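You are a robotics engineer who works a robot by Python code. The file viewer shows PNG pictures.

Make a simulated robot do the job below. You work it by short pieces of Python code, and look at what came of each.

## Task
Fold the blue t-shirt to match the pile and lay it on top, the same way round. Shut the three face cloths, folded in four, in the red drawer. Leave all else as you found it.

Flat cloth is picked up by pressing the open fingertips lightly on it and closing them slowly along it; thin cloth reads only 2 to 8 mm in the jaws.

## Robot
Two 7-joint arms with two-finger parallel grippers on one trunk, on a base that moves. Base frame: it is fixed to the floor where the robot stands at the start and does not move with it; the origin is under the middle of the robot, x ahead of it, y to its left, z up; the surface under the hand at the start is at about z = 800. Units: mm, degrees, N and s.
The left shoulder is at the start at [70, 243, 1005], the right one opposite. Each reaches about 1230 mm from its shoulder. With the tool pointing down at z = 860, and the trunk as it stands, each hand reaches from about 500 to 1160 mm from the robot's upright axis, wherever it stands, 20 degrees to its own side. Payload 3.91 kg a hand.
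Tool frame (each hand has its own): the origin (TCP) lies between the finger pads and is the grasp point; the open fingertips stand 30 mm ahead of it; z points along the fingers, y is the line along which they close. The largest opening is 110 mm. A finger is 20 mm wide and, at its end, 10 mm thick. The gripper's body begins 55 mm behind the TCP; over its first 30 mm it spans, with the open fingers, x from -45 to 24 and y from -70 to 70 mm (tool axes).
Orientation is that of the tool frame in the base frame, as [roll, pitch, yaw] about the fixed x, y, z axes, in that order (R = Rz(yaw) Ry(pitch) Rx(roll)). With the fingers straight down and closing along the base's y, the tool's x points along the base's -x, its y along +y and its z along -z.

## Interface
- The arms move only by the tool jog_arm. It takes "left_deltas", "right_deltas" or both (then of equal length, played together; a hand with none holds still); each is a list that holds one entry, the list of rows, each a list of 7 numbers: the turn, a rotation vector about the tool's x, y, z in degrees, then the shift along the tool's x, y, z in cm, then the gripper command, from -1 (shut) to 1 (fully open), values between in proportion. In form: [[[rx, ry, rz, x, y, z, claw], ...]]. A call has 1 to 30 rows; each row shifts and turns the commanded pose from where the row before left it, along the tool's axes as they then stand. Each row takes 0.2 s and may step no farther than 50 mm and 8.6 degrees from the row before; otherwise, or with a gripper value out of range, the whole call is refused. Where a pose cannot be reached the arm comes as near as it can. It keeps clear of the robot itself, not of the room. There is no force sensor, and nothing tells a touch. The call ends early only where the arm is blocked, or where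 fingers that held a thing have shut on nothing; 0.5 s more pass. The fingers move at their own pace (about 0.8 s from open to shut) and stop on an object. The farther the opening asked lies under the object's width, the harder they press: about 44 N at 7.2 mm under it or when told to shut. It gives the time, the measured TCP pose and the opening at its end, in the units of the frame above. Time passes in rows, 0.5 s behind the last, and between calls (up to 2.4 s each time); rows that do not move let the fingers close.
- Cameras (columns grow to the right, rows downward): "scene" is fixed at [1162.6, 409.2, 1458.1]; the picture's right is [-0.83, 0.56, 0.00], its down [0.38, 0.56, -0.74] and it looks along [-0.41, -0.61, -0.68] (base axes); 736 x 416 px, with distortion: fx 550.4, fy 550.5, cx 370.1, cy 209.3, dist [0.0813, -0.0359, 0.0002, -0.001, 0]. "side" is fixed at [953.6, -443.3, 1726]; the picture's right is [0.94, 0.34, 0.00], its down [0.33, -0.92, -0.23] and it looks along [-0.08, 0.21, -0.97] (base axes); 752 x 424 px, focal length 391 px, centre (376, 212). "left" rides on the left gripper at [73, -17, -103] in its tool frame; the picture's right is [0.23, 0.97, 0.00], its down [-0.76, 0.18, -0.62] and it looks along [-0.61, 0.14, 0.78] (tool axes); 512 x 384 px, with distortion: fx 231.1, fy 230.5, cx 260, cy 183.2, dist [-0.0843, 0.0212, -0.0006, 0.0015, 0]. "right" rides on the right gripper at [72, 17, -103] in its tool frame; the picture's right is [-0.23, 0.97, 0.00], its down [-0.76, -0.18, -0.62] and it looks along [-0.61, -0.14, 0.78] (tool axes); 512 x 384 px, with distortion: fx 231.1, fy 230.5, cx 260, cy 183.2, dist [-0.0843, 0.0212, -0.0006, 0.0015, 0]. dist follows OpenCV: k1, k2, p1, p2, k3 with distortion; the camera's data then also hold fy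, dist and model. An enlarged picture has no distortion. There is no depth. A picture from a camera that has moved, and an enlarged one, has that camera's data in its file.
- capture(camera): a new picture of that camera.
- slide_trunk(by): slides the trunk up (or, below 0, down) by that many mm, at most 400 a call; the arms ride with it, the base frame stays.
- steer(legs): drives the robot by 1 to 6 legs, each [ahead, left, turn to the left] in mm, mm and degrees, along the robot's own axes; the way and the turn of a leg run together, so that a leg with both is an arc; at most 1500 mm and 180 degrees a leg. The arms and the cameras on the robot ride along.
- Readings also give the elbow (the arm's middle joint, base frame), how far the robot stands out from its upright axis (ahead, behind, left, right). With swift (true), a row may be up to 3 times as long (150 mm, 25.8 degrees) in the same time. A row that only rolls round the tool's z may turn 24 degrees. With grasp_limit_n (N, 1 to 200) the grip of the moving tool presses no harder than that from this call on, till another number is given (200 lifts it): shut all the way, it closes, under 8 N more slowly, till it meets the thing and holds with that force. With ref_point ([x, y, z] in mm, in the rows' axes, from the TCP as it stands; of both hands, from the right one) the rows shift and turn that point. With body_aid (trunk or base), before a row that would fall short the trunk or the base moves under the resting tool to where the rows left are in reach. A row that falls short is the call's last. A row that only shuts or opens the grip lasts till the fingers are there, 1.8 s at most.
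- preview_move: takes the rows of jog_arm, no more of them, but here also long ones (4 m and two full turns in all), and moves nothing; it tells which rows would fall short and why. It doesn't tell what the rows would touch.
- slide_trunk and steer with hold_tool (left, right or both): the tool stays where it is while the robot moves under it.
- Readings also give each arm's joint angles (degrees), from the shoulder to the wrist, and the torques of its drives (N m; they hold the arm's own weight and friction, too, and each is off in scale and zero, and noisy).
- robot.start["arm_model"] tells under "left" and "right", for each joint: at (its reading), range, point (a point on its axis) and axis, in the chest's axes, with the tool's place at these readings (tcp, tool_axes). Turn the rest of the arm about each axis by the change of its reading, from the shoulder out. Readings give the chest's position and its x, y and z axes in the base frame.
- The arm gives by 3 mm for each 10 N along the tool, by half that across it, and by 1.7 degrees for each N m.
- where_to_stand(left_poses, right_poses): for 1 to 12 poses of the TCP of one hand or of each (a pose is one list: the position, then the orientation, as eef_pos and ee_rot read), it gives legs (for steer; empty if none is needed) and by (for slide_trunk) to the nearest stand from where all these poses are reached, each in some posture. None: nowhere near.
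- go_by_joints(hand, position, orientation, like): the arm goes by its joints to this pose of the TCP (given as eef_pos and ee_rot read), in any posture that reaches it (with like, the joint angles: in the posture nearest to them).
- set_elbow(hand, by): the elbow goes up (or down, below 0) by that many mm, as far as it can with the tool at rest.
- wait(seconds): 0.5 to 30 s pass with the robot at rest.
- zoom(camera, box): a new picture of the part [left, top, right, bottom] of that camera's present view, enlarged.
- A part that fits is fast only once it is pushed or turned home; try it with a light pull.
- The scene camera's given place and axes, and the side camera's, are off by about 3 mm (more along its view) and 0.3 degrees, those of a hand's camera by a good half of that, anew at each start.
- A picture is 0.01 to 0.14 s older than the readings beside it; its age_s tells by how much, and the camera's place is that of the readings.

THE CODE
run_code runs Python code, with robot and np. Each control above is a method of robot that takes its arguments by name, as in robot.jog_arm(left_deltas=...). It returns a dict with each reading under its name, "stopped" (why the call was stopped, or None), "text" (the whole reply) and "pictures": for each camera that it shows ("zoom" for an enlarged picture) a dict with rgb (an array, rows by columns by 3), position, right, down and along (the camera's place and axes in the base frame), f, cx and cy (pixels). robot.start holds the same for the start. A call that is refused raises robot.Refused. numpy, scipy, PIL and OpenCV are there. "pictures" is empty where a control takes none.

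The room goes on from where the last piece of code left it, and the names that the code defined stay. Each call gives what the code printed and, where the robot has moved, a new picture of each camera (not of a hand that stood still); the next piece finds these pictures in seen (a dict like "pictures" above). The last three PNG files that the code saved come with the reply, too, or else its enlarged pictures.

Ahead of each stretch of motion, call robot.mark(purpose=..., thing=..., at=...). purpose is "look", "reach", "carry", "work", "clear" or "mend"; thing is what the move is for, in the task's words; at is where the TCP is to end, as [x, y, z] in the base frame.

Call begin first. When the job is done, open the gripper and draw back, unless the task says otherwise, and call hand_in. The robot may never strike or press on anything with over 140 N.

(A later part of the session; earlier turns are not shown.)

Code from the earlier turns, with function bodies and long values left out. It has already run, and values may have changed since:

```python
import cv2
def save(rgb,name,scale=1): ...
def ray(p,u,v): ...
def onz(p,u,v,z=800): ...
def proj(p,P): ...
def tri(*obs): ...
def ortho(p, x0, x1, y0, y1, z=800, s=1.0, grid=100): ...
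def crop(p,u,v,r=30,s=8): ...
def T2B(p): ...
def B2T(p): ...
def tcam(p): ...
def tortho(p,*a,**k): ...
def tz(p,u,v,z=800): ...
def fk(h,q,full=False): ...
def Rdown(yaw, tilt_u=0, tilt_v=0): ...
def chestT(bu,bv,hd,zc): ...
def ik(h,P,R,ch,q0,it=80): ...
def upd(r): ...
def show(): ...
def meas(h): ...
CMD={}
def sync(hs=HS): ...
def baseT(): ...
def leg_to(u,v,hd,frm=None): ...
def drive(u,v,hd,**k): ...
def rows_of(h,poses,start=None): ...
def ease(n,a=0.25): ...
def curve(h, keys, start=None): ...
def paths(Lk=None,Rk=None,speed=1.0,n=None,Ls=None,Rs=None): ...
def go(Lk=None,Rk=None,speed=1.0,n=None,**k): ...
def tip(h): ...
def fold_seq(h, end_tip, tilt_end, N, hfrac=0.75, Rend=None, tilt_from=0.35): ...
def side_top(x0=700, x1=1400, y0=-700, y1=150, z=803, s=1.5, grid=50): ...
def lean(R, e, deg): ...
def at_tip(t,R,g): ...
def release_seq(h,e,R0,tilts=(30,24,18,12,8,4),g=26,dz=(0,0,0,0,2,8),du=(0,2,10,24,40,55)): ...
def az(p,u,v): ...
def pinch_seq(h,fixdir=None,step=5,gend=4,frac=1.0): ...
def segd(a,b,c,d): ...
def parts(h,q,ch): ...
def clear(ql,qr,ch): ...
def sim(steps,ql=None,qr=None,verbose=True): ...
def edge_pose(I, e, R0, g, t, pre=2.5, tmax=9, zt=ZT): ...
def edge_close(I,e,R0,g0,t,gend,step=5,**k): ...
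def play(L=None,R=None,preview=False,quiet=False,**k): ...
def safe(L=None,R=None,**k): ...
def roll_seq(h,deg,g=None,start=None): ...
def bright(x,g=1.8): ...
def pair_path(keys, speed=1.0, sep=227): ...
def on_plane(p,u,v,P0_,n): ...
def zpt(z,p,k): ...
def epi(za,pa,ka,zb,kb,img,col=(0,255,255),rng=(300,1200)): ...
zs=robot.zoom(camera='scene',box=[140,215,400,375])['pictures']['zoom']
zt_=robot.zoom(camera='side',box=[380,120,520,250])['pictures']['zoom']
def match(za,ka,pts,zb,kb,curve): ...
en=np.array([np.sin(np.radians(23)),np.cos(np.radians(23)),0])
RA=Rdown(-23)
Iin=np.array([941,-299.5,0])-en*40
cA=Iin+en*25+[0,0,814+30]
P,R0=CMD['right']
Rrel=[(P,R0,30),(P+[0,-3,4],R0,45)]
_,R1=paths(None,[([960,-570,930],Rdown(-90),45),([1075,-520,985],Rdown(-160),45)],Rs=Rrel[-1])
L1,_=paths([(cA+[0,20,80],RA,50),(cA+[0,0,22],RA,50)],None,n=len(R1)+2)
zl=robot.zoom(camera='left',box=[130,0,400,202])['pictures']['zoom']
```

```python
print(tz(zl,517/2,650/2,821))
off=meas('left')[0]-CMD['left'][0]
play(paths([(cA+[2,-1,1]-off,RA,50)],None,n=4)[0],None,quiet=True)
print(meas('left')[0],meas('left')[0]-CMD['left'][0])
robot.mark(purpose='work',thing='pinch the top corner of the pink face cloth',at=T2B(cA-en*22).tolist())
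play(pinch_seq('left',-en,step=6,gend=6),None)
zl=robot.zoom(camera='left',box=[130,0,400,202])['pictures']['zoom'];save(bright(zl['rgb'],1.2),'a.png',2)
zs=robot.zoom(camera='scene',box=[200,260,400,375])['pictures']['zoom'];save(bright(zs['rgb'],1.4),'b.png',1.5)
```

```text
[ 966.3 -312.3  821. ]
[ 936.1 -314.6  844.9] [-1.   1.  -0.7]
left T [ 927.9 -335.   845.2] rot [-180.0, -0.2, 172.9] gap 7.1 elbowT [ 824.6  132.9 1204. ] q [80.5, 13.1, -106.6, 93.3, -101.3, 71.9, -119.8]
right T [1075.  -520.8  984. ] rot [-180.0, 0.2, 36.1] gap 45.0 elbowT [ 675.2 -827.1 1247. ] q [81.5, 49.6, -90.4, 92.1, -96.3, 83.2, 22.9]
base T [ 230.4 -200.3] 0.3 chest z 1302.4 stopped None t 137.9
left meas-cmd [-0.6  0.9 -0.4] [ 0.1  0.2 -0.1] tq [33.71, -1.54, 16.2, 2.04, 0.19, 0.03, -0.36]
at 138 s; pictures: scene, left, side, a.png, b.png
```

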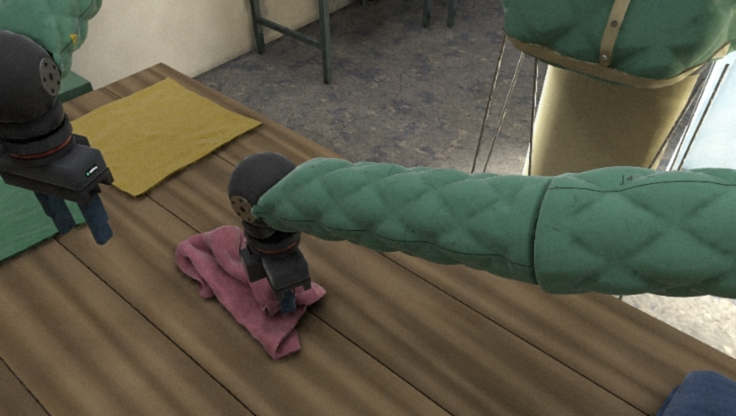

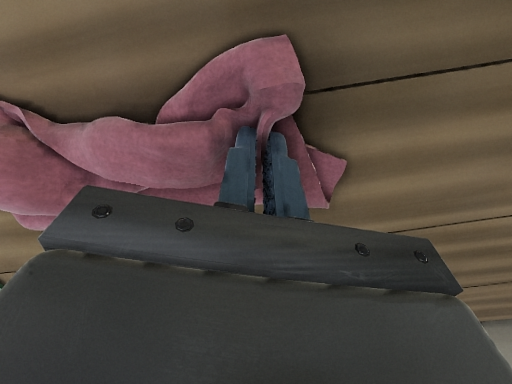

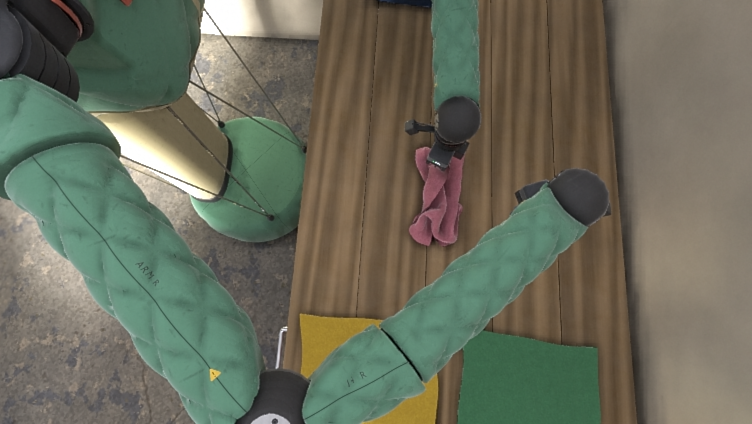

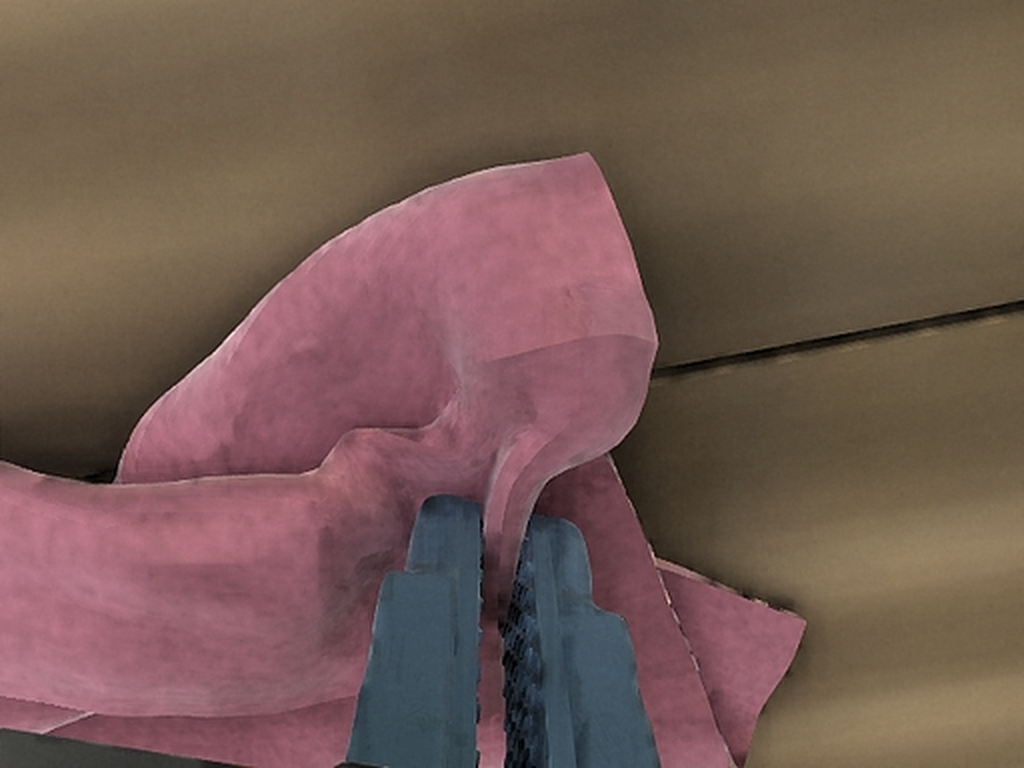

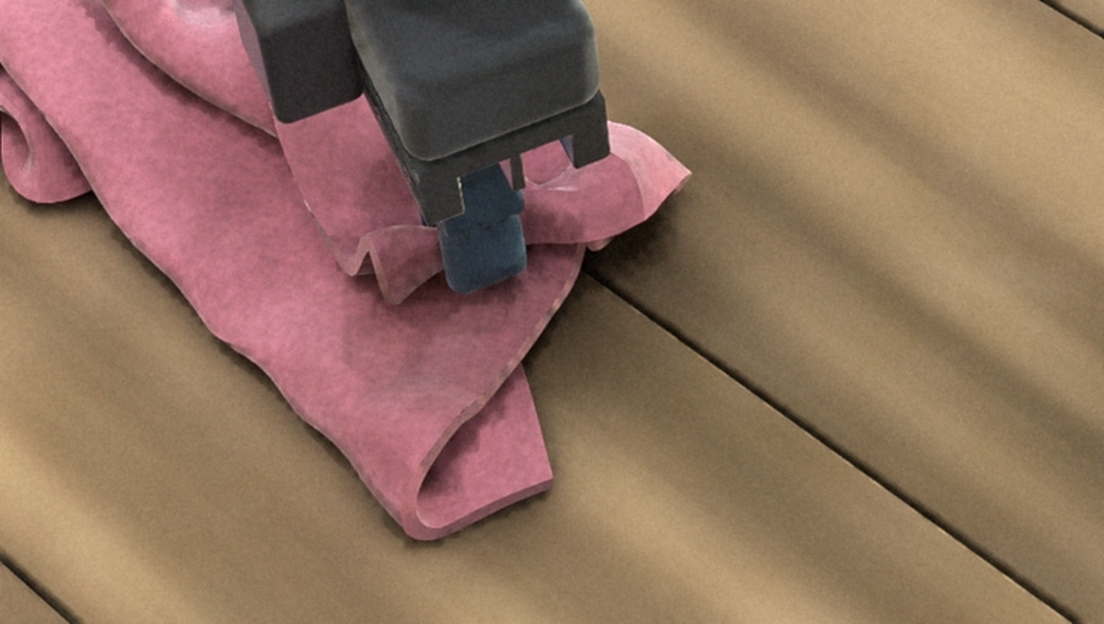

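```python
robot.mark(purpose='work',thing='lift the pink face cloth by its corner to unfurl it',at=T2B([900,-290,1265]).tolist())
L,R=paths([([920,-345,950],RA,0),([905,-330,1120],Rdown(0),0),([900,-290,1265],Rdown(45),0)],None,speed=0.7)
safe(L,None)
zs=robot.zoom(camera='scene',box=[150,0,510,300])['pictures']['zoom'];save(bright(zs['rgb'],1.4),'a.png',2)
```

```text
17 rows: every row is in reach
left T [ 899.6 -288.2 1263.8] rot [-179.9, 0.1, -119.0] gap 6.2 elbowT [ 796.1  207.6 1447. ] q [106.0, 21.4, -91.1, 105.5, -75.0, 90.4, -51.0]
right T [1075.  -520.9  984.1] rot [-180.0, 0.2, 36.1] gap 45.0 elbowT [ 675.2 -827.1 1247. ] q [81.4, 49.6, -90.4, 92.0, -96.3, 83.1, 22.8]
base T [ 230.4 -200.3] 0.3 chest z 1303.5 stopped None t 141.7
left meas-cmd [-0.4  1.8 -1.2] [-0.  -0.1 -0. ] tq [30.92, -1.55, 17.49, -7.15, 0.23, 0.06, -0.24]
at 142 s; pictures: scene, left, side, a.png
```

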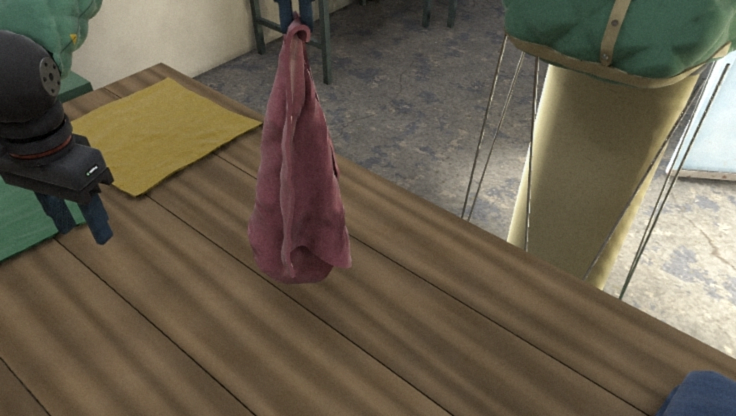

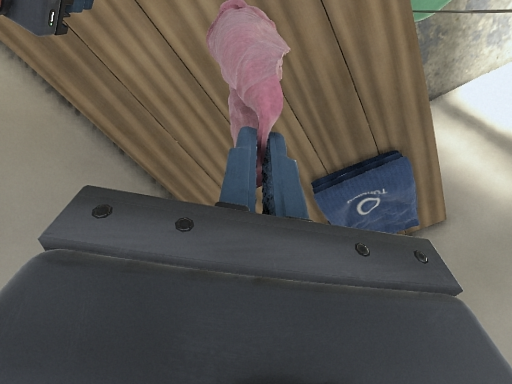

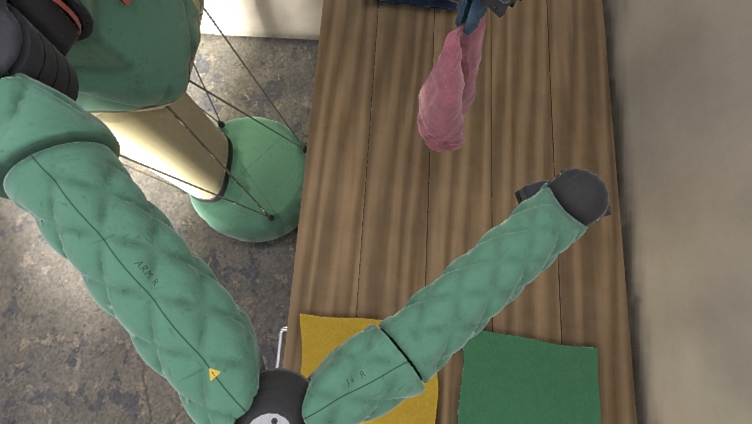

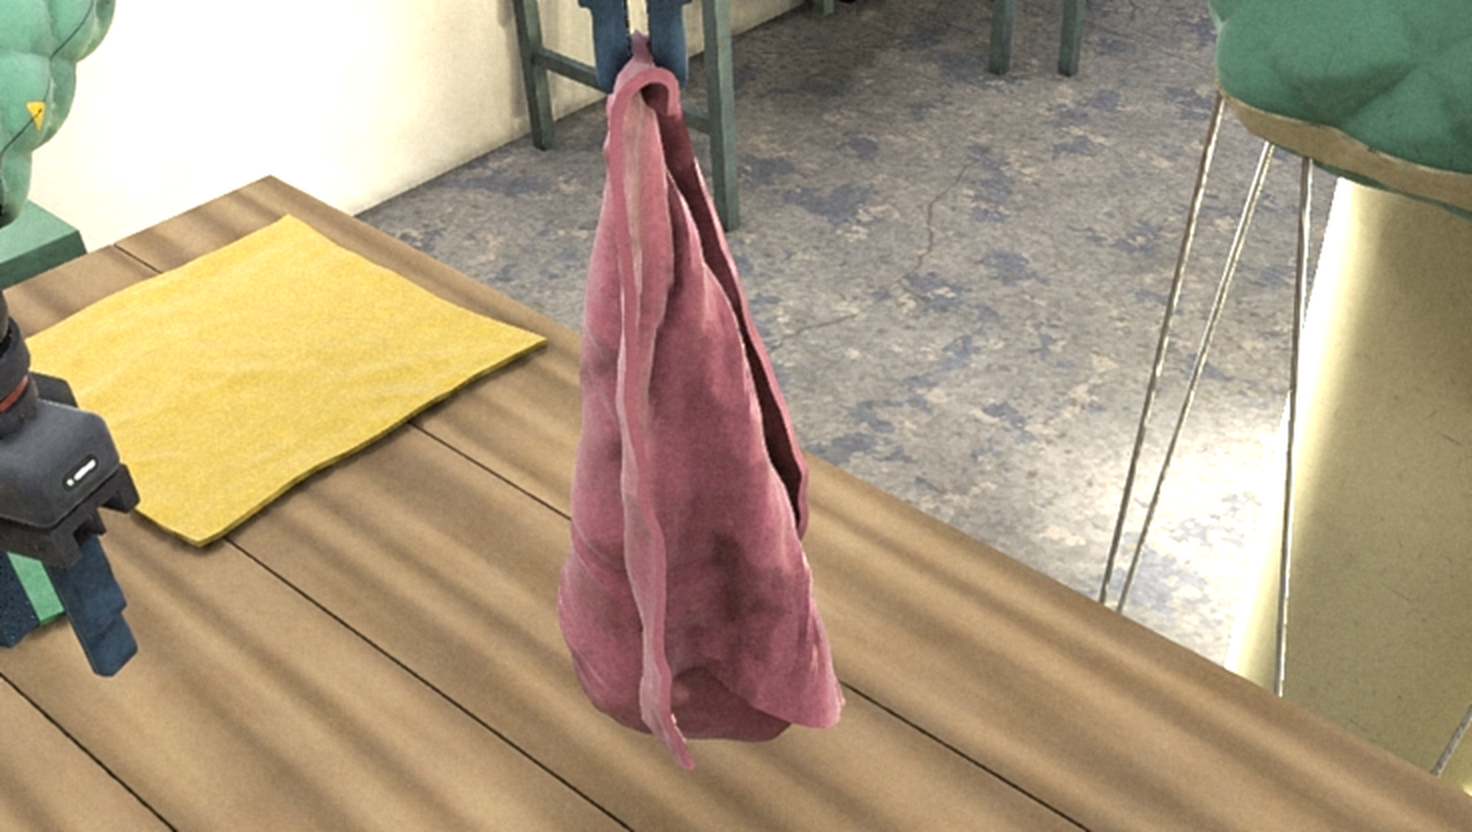

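```python
zt_=robot.zoom(camera='side',box=[350,10,570,160])['pictures']['zoom'];save(bright(zt_['rgb'],1.1),'a.png',2)
zl=robot.zoom(camera='left',box=[140,0,390,190])['pictures']['zoom'];save(bright(zl['rgb'],1.0),'b.png',2)
zs2=robot.zoom(camera='scene',box=[220,190,400,300])['pictures']['zoom'];save(bright(zs2['rgb'],1.6),'c.png',1.6)
for q in [(690,768),(838,722),(750,740),(640,560)]: print(on_plane(zs,q[0]/2,q[1]/2,[900,-288,1000],[0.67,0.74,0]))
```

```text
[ 907.7 -295.   888.2]
[ 854.3 -246.7  910.3]
[ 885.7 -275.1  903.9]
[ 916.4 -302.9 1024.5]
at 147 s; pictures: a.png, b.png, c.png
```

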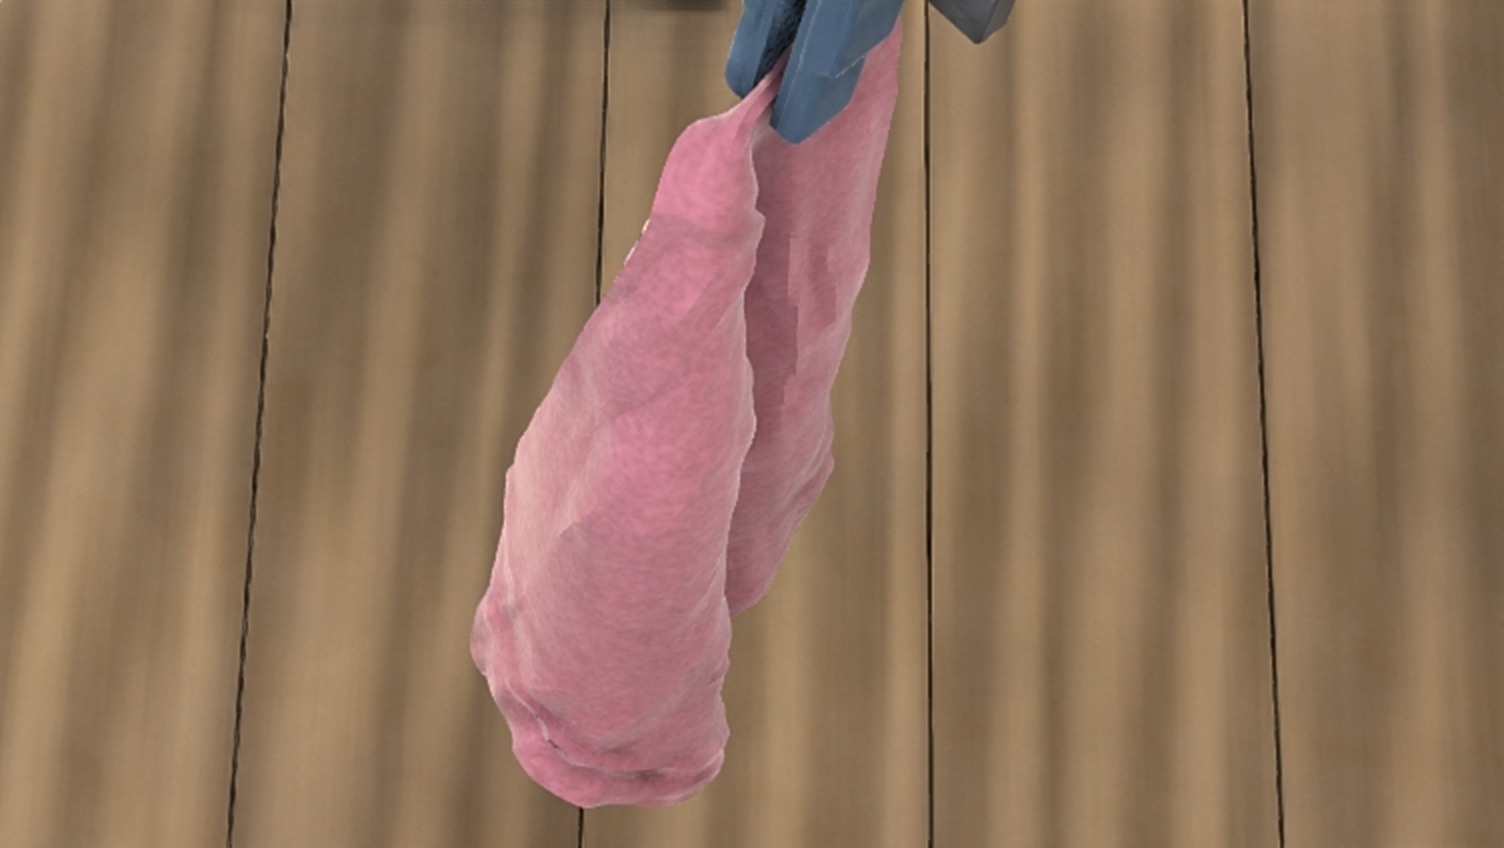

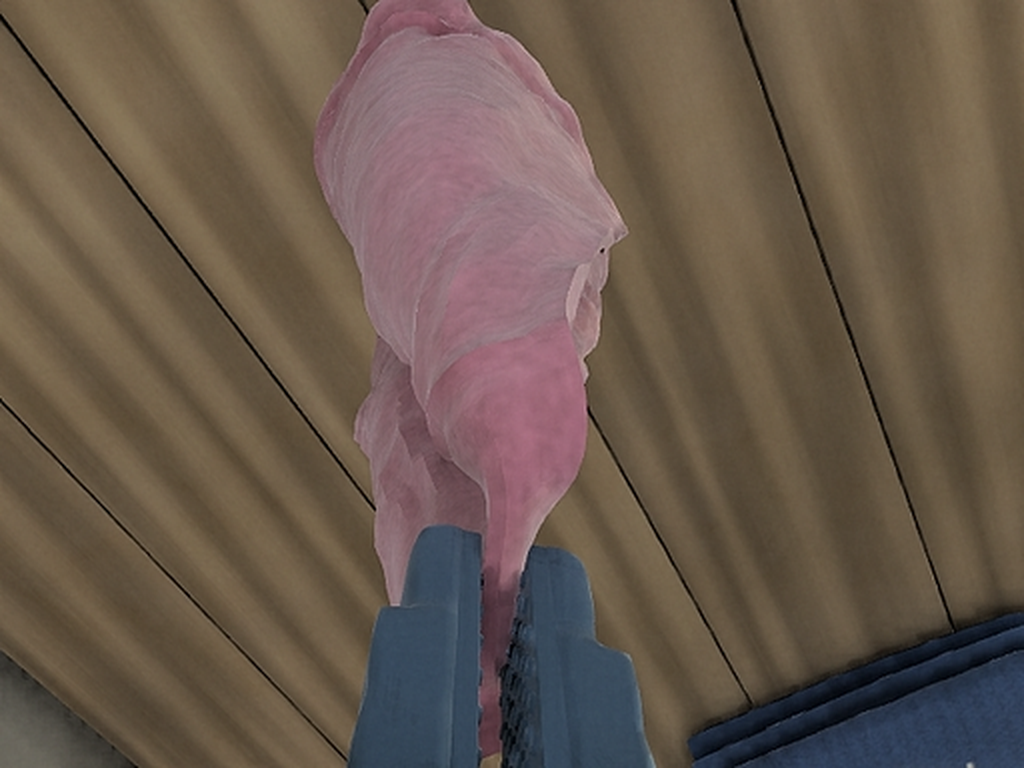

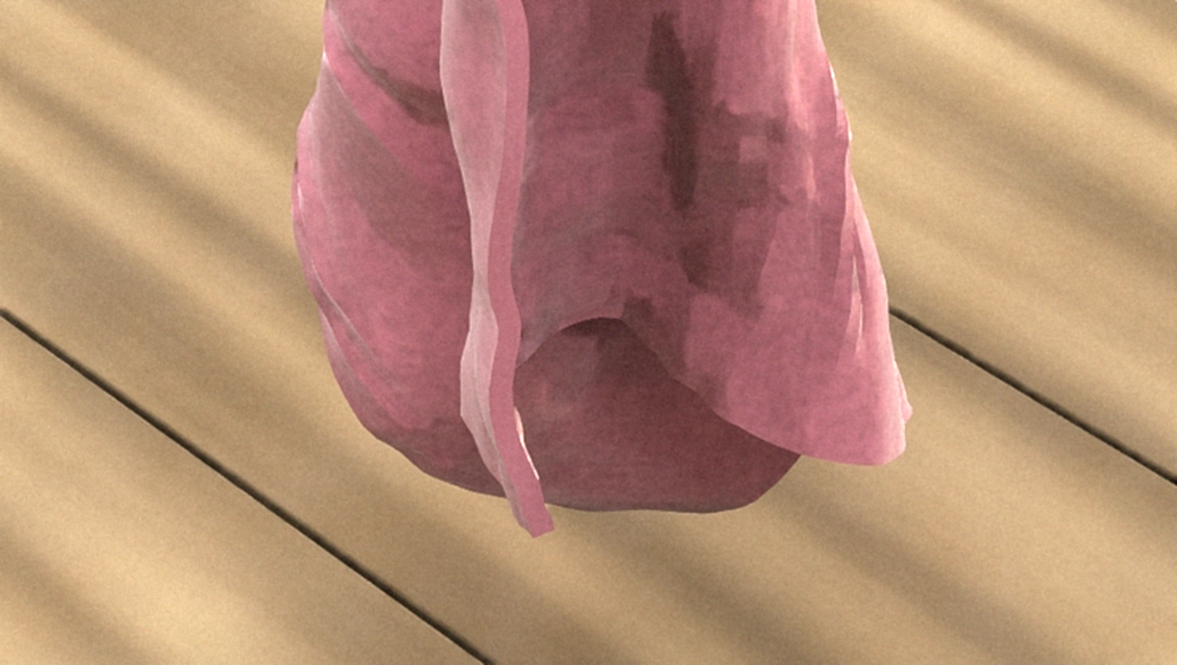

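```python
img=cv2.resize(np.asarray(zt_['rgb']).astype(np.uint8),None,fx=2,fy=2,interpolation=cv2.INTER_CUBIC)
epi(zs,(690,768),2,zt_,2,img,(0,255,255),(500,850));epi(zs,(650,520),2,zt_,2,img,(255,255,0),(450,750));epi(zs,(800,540),2,zt_,2,img,(255,255,255),(550,850))
save(img,'a.png')
st=(*baseT(),1303)
def fin_pose(K,phi,pitch,yaw=None):
    # right tool aimed along the fin at the point K; phi: heading in which the fin stands out
    e=np.array([np.cos(np.radians(phi)),np.sin(np.radians(phi)),0]);return np.array(K,float),lean(Rdown(phi-180 if yaw is None else yaw),e,pitch)
for phi in (-45,-30):
    e=np.array([np.cos(np.radians(phi)),np.sin(np.radians(phi)),0]);K=np.array([880,-290,975])+55*e
    P,R=fin_pose(K,phi,60)
    sim([('pre',st,([880,-290,1264],Rdown(phi)),(P-110*R[:,2],R)),('grasp',st,([880,-290,1264],Rdown(phi)),(P,R)),
         ('mid',st,([820,-300,1230],lean(Rdown(phi/2),[-1,0,0],20)),([1020,-340,1060],lean(Rdown(phi/2-180),[1,0,0],30))),
         ('spread',st,([780,-300,1160],lean(Rdown(0),[-1,0,0],35)),([1050,-300,1160],Rdown(-180))),
         ('laid',st,([780,-450,850],lean(Rdown(0),[-1,0,0],35)),([1050,-450,850],Rdown(-180)))])
```

```text
pre      errs 0 0 clear 218 L [ 100.   21.  -85.  106.  -79.   96. -139.] [ 808.  202. 1397.] R [ 73.  45. -83.  84. -42.  92.  81.] [ 696. -798. 1190.]
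grasp    errs 0 0 clear 194 L [ 100.   21.  -85.  106.  -79.   96. -139.] [ 808.  202. 1397.] R [ 69.  45. -85.  93. -45.  82.  84.] [ 689. -795. 1160.]
mid      errs 0 0 clear 164 L [ 104.   20.  -91.  121.  -97.   91. -102.] [ 804.  198. 1425.] R [ 86.  33. -93.  84. -69. 103.  76.] [ 776. -705. 1273.]
spread   errs 0 0 clear 178 L [ 101.   17.  -98.  130. -117.   94.  -67.] [ 816.  171. 1401.] R [ 93.  34. -90.  94. -87.  92.  60.] [ 770. -715. 1332.]
laid     errs 0 0 clear 185 L [  80.   -3. -116.  106. -139.   86.  -58.] [ 828.  -15. 1197.] R [  76.   43.  -98.   89. -100.   72.   49.] [ 711. -783. 1197.]
pre      errs 0 0 clear 218 L [ 101.   21.  -86.  106.  -78.   95. -124.] [ 807.  203. 1404.] R [ 76.  36. -86.  75. -43. 104.  73.] [ 747. -733. 1193.]
grasp    errs 0 0 clear 194 L [ 101.   21.  -86.  106.  -78.   95. -124.] [ 807.  203. 1404.] R [ 71.  39. -87.  87. -46.  94.  77.] [ 725. -751. 1163.]
mid      errs 0 0 clear 163 L [105.  20. -92. 121. -96.  90. -95.] [ 802.  198. 1433.] R [ 86.  33. -92.  84. -69. 104.  68.] [ 775. -705. 1267.]
spread   errs 0 0 clear 178 L [ 103.   17.  -99.  130. -116.   92.  -66.] [ 814.  169. 1414.] R [ 93.  34. -89.  94. -87.  92.  60.] [ 771. -715. 1328.]
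laid     errs 0 0 clear 184 L [  82.   -3. -117.  106. -138.   85.  -57.] [ 829.  -20. 1208.] R [  75.   43.  -97.   89. -101.   73.   49.] [ 710. -783. 1194.]
at 147 s; pictures: a.png
```

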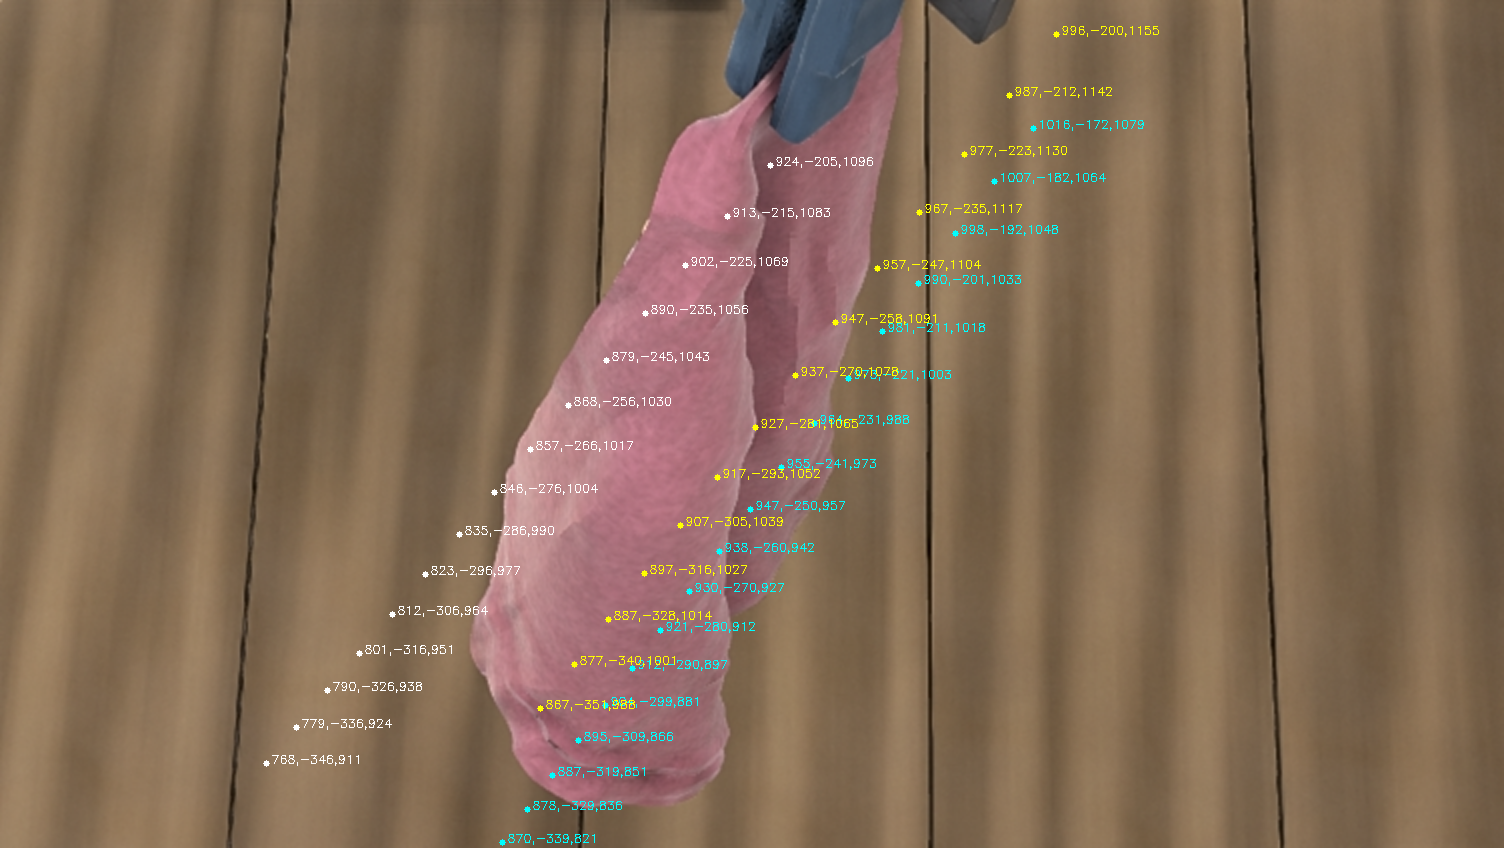

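```python
K=np.array([926,-336,968]);P,RK=fin_pose(K,-45,60)
robot.mark(purpose='reach',thing='the second corner of the pink face cloth',at=T2B(K).tolist())
L,R=paths([([880,-290,1265],Rdown(-40),0)],[(P-140*RK[:,2],RK,64)],speed=0.75)
safe(L,R)
```

```text
15 rows: every row is in reach
left T [ 879.2 -288.9 1264.4] rot [179.8, -0.1, 155.9] gap 4.3 elbowT [ 806.5  207.7 1406. ] q [100.9, 21.4, -84.7, 108.0, -78.1, 95.6, -132.6]
right T [1012.1 -422.6 1037. ] rot [179.8, 59.9, -29.3] gap 62.6 elbowT [ 692.9 -797.9 1198. ] q [74.1, 45.3, -82.5, 81.4, -41.9, 94.8, 80.5]
base T [ 230.5 -200.2] 0.3 chest z 1303.8 stopped None t 151.0
left meas-cmd [-0.8  1.1 -0.6] [ 0.2 -0.1 -0.1] tq [32.82, -0.09, 16.71, -4.43, 0.43, -0.06, -0.58]
right meas-cmd [ 0.4 -0.9 -1. ] [-0.1  0.  -0.1] tq [47.53, 4.16, 20.39, 1.17, 0.64, 0.25, 0.14]
at 151 s; pictures: scene, right, left, side
```

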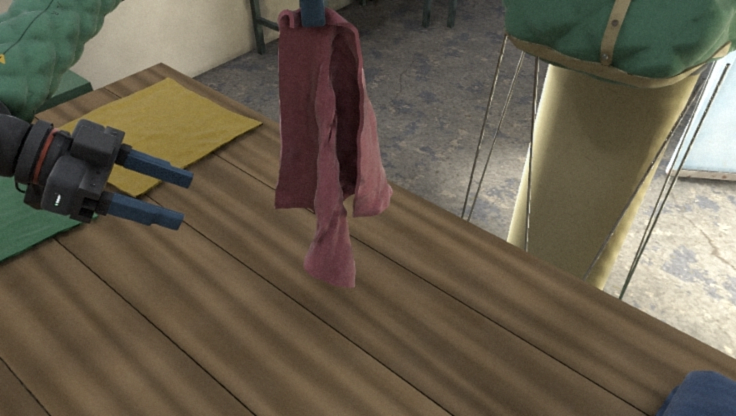

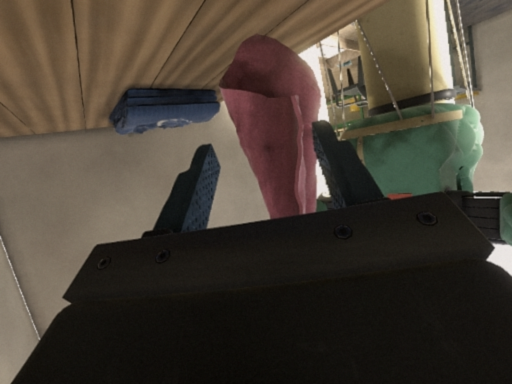

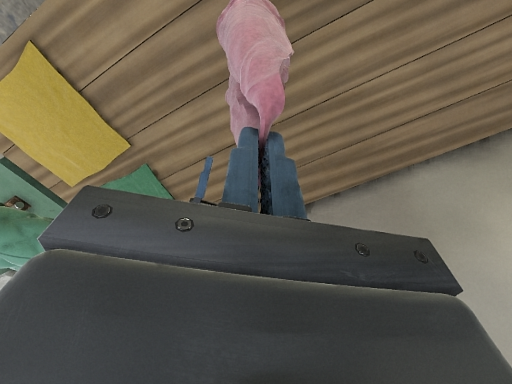

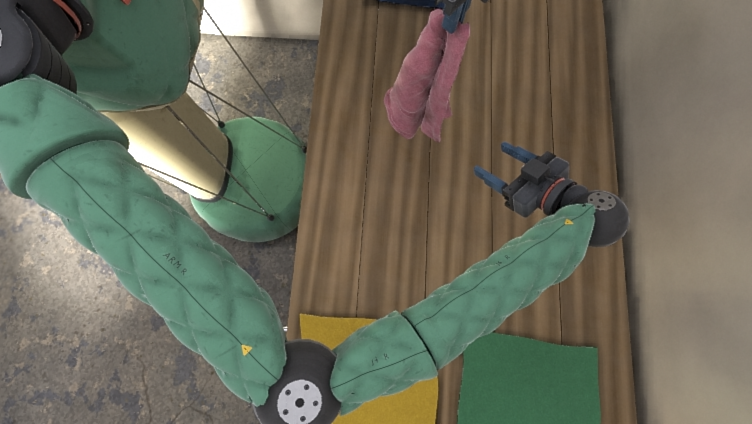

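```python
zr=robot.zoom(camera='right',box=[180,20,380,170])['pictures']['zoom'];save(bright(zr['rgb'],1.6),'a.png',2)
zs=robot.zoom(camera='scene',box=[200,0,460,300])['pictures']['zoom'];save(bright(zs['rgb'],1.5),'b.png',2)
zl=robot.zoom(camera='left',box=[200,80,330,180])['pictures']['zoom'];save(bright(zl['rgb'],1.0),'c.png',1.5)
X,e=tri((seen['right'],297,96),(seen['scene'],275,208));print(B2T(X),e)
X,e=tri((seen['right'],297,96),(seen['scene'],275,208),(seen['side'],440,141));print(B2T(X),e)
```

```text
[ 902.8 -362.7  976. ] [3.6, 3.6]
[ 903.4 -360.2  977.5] [4.8, 3.5, 3.2]
at 153 s; pictures: a.png, b.png, c.png
```

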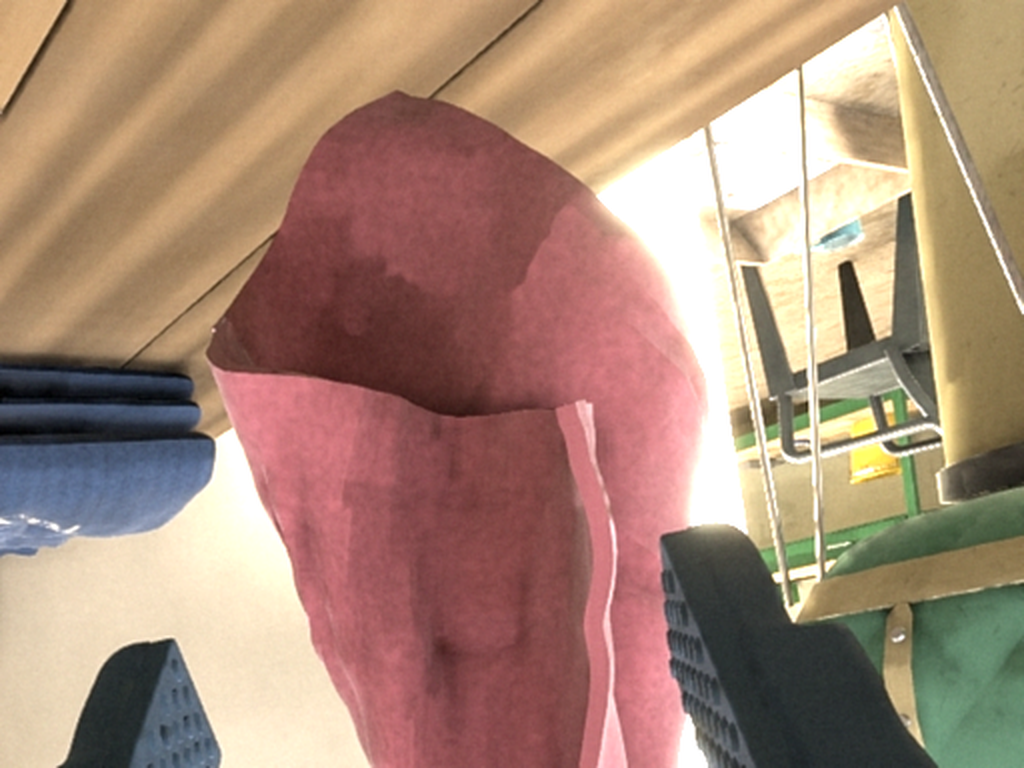

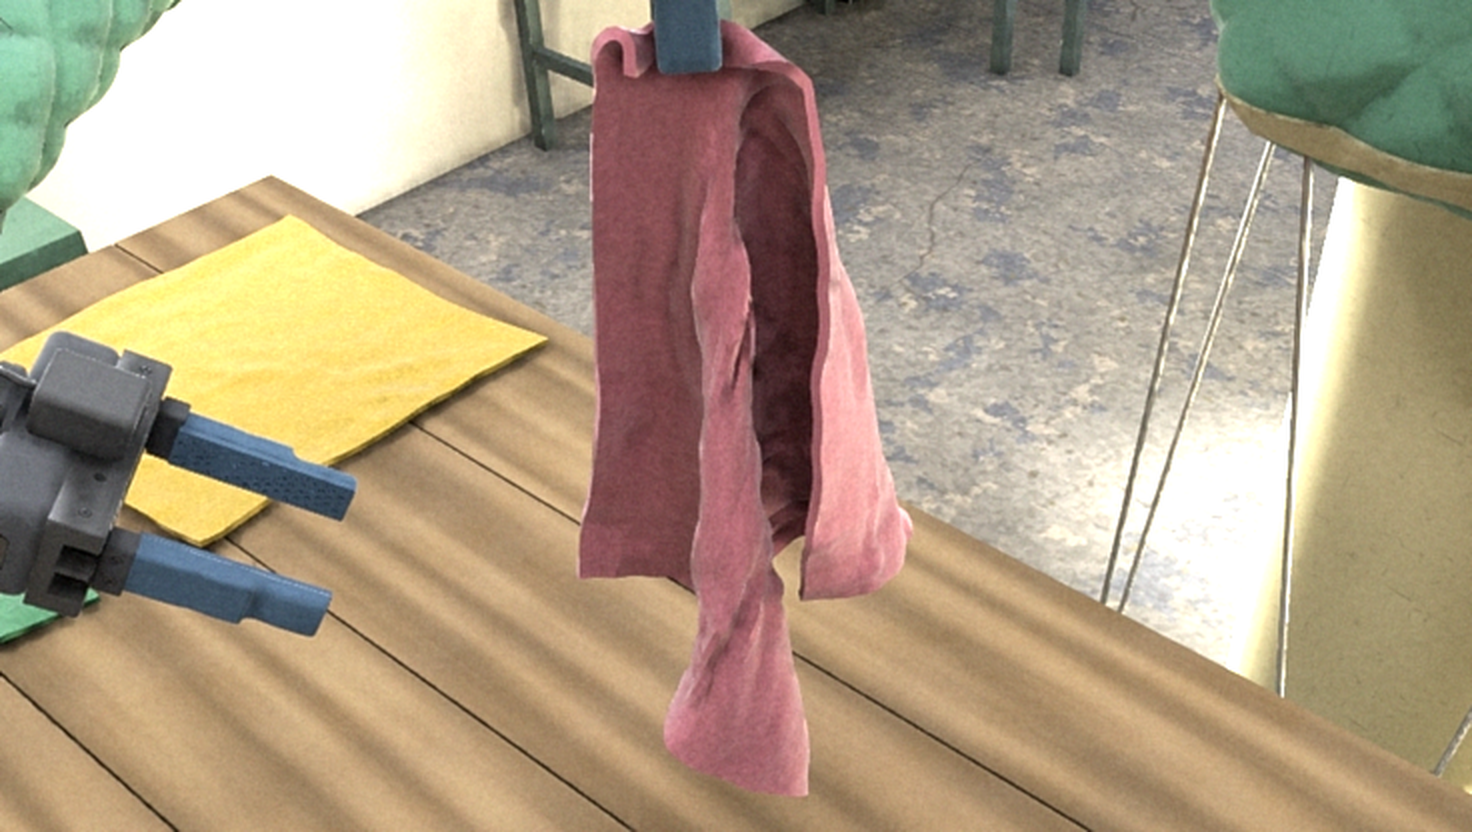

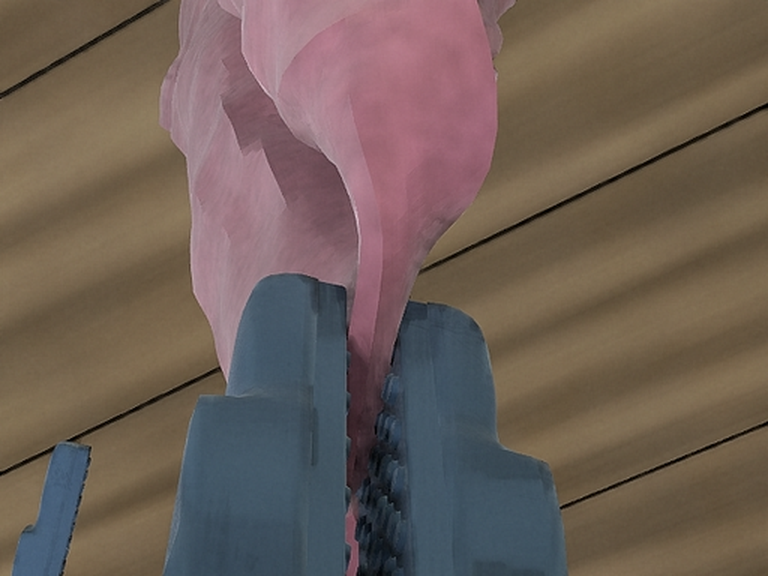

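```python
X,e=tri(zpt(zr,(578,404),2),zpt(zs,(581,577),2));Kp=B2T(X);print(Kp,e)
print('bottom edge');match(zs,2,[(620,577),(665,577),(690,588)],zr,2,[(578,404),(520,411),(450,416),(400,398),(330,380),(215,368)])
print('side edge');match(zs,2,[(585,520),(595,450)],zr,2,[(578,404),(590,480),(602,540),(598,620),(598,700),(590,767)])
c1=robot.capture(camera='right')['pictures']['right'];d=np.abs(c1['rgb'].astype(float)-seen['right']['rgb']).max(2)
save(np.hstack([bright(crop(seen['right'],297,96,40,5)),bright(crop(c1,297,96,40,5))]),'a.png')
print(proj(c1,[X]))
```

```text
[ 904.2 -361.3  975.7] [3.0, 3.0]
bottom edge
(620, 577) [ 894.2 -346.1  973.6] [0.1, 0.1] [546.9 407.8]
(665, 577) [ 878.  -333.2  969.7] [0.0, 0.0] [552.7 407.1]
(690, 588) [ 873.6 -321.4  966.8] [0.1, 0.1] [529.3 409.9]
side edge
(585, 520) [ 899.  -359.5 1004.1] [0.0, 0.0] [600.6 532.8]
(595, 450) [ 898.8 -345.6 1050.9] [0.1, 0.1] [591.9 751.3]
[[292.1  93.9]]
at 153 s; pictures: a.png
```

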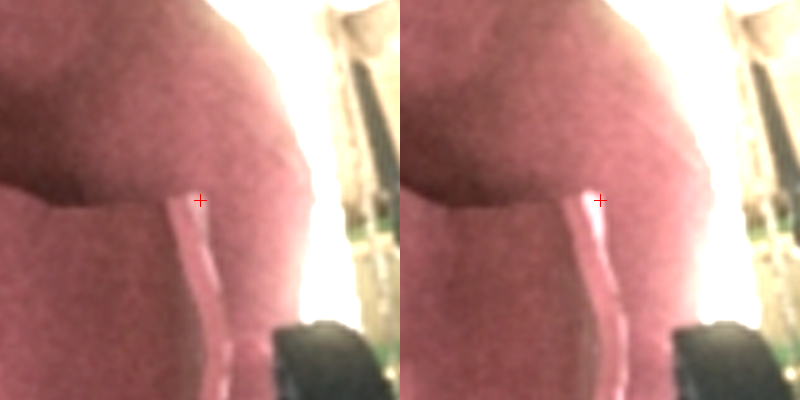

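```python
_,RK=fin_pose([0,0,0],-50,60)
tk=np.array([890,-342,984]);PK=tk-30*RK[:,2]
_,R=paths(None,[(PK-60*RK[:,2],RK,60),(PK,RK,52)],speed=0.5)
R=R+[(PK,RK,35),(PK,RK,18),(PK,RK,0),(PK,RK,0)]
robot.mark(purpose='reach',thing='the second corner of the pink face cloth',at=T2B(PK).tolist())
safe(None,R)
```

```text
10 rows: every row is in reach
left T [ 879.5 -288.5 1263.9] rot [179.8, -0.1, 155.9] gap 4.3 elbowT [ 806.8  208.7 1405. ] q [100.8, 21.4, -84.7, 107.9, -78.2, 95.6, -132.6]
right T [ 906.3 -362.2  998.1] rot [179.7, 60.0, -34.3] gap 2.8 elbowT [ 650.2 -834.5 1179. ] q [69.6, 50.6, -84.2, 99.3, -44.0, 78.2, 87.6]
base T [ 230.4 -200.3] 0.3 chest z 1303.9 stopped None t 156.1
right meas-cmd [-0.4 -0.3 -0.9] [-0.1  0.1 -0. ] tq [40.76, 7.04, 21.12, 1.8, 0.72, -0.01, 0.09]
at 156 s; pictures: scene, right, side
```

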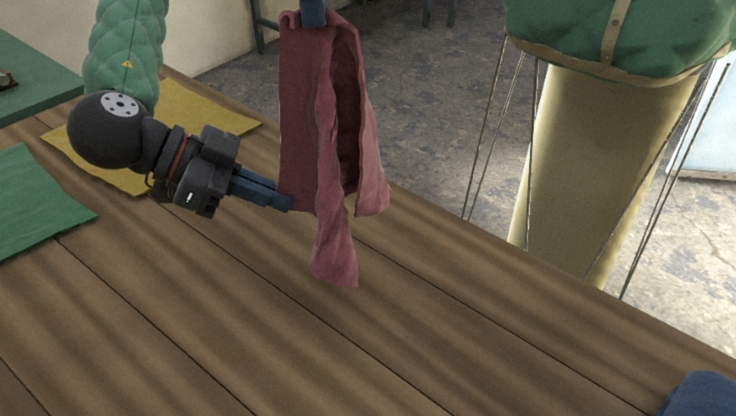

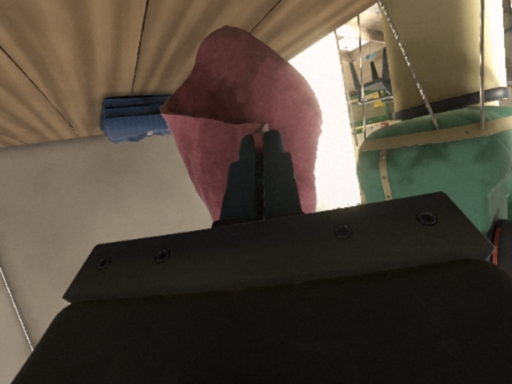

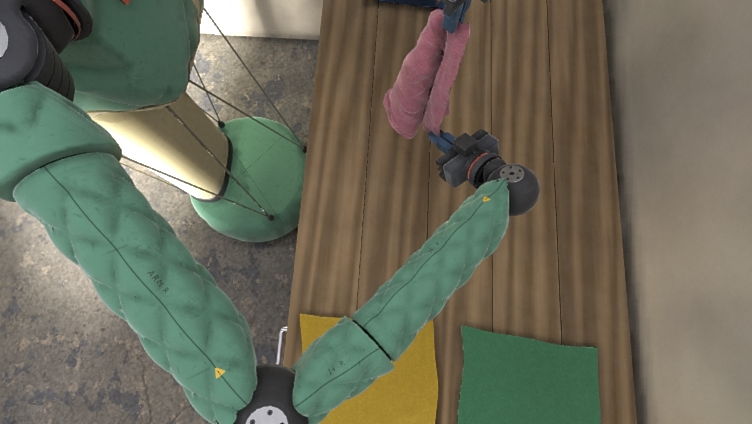

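```python
tl,tr_=tip('left'),tip('right');d=tr_-tl;D0=np.linalg.norm(d);el0=np.degrees(np.arcsin(-d[2]/D0));hd0=np.degrees(np.arctan2(d[1],d[0]));print(D0,el0,hd0)
N=22;L=[];R=[]
for s in ease(N,0.25):
    el=np.radians(el0*(1-s));hd=np.radians(hd0*(1-s)**2);D=D0+(249-D0)*min(1,s*4)
    a=tl+(np.array([800,-300,1150])-tl)*np.array([s,s,s**2]);b=a+D*np.array([np.cos(el)*np.cos(hd),np.cos(el)*np.sin(hd),-np.sin(el)])
    yl=-40*(1-s);yr=-50*(1-s)
    eL=np.array([np.cos(np.radians(yl)),np.sin(np.radians(yl)),0]);eR=np.array([np.cos(np.radians(yr)),np.sin(np.radians(yr)),0])
    L.append(at_tip(a,lean(Rdown(yl),eL,-35*s),0));R.append(at_tip(b,lean(Rdown(yr-180),eR,60-65*s),0))
robot.mark(purpose='work',thing='spread the pink face cloth by two corners',at=T2B(R[-1][0]).tolist())
safe(L,R)
```

```text
256.5248525971704 78.08714620920608 -79.11447294534128
22 rows: every row is in reach
left T [ 782.3 -299.1 1173.2] rot [179.9, 35.0, -163.9] gap 4.3 elbowT [ 816.9  171.5 1407. ] q [101.5, 17.4, -95.8, 131.4, -115.9, 95.6, -66.1]
right T [1046.9 -299.8 1178.7] rot [179.8, -5.0, 16.0] gap 2.8 elbowT [ 759.5 -725.4 1345. ] q [94.7, 35.8, -88.7, 98.8, -90.7, 91.1, 63.1]
base T [ 230.3 -200.2] 0.3 chest z 1305.6 stopped None t 161.7
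left meas-cmd [-0.5  0.9 -1.4] [0.1 0.  0.2] tq [28.7, 0.75, 12.58, -1.51, -0.14, 0.57, -0.15]
right meas-cmd [ 0.5  0.2 -1.2] [-0.2  0.  -0. ] tq [48.17, -1.2, 21.88, -3.77, -0.31, -0.09, 0.2]
at 162 s; pictures: scene, right, left, side
```

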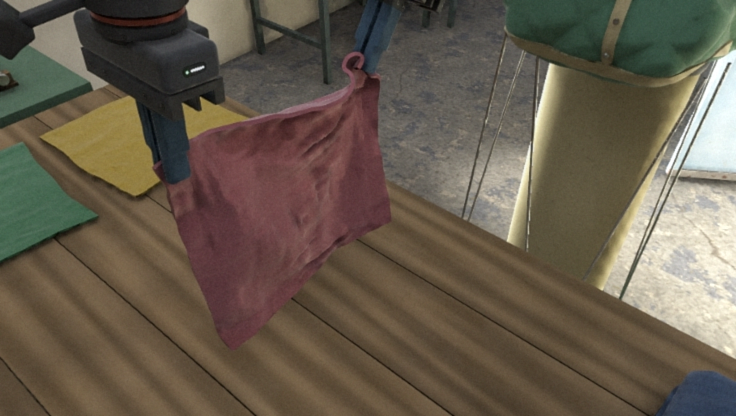

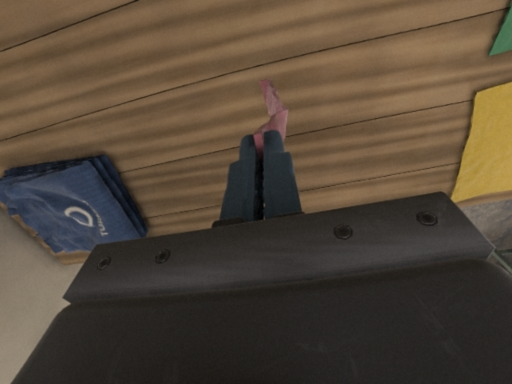

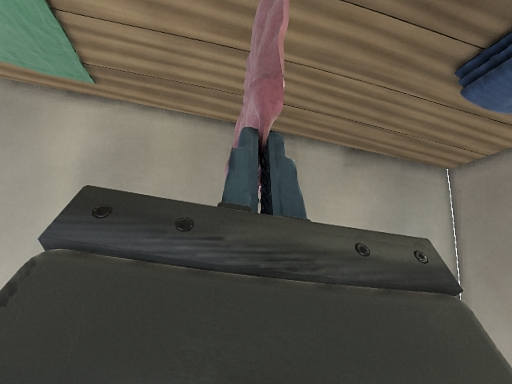

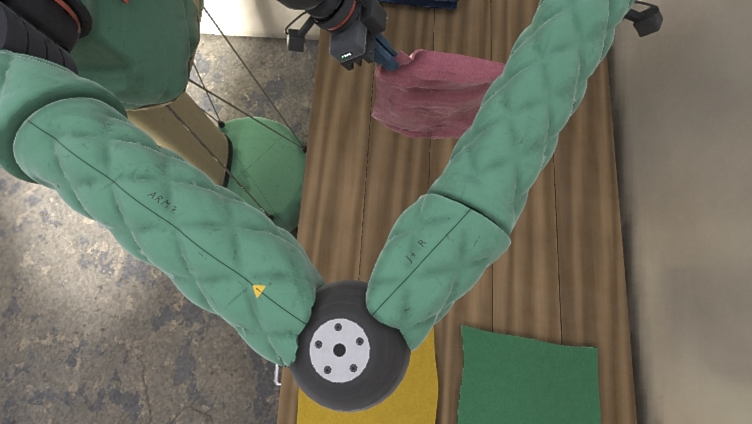

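```python
zs=robot.zoom(camera='scene',box=[100,20,460,370])['pictures']['zoom'];save(bright(zs['rgb'],1.5),'a.png',2)
sc=robot.capture(camera='scene')['pictures']['scene']
for q in [(231,349),(391,220),(315,265),(356,55),(379,78),(157,165),(270,112)]: print(q,on_plane(sc,*q,[900,-300,1000],[0,1,0]))
X,e=tri((sc,391,220),(seen['side'],373,116));print(B2T(X),e)
X,e=tri((sc,231,349),(seen['right'],265,80));print(B2T(X),e)
```

```text
(231, 349) [1047.2 -300.   878.2]
(391, 220) [ 734.8 -300.   864.6]
(315, 265) [ 900.3 -300.   902.7]
(356, 55) [ 809.5 -300.  1170.5]
(379, 78) [ 768.8 -300.  1125.1]
(157, 165) [1062.9 -300.  1169.4]
(270, 112) [ 938.2 -300.  1160.6]
[ 763.  -274.7  902.8] [3.6, 3.6]
[1044.  -302.9  873.4] [1.6, 1.6]
at 163 s; pictures: a.png
```

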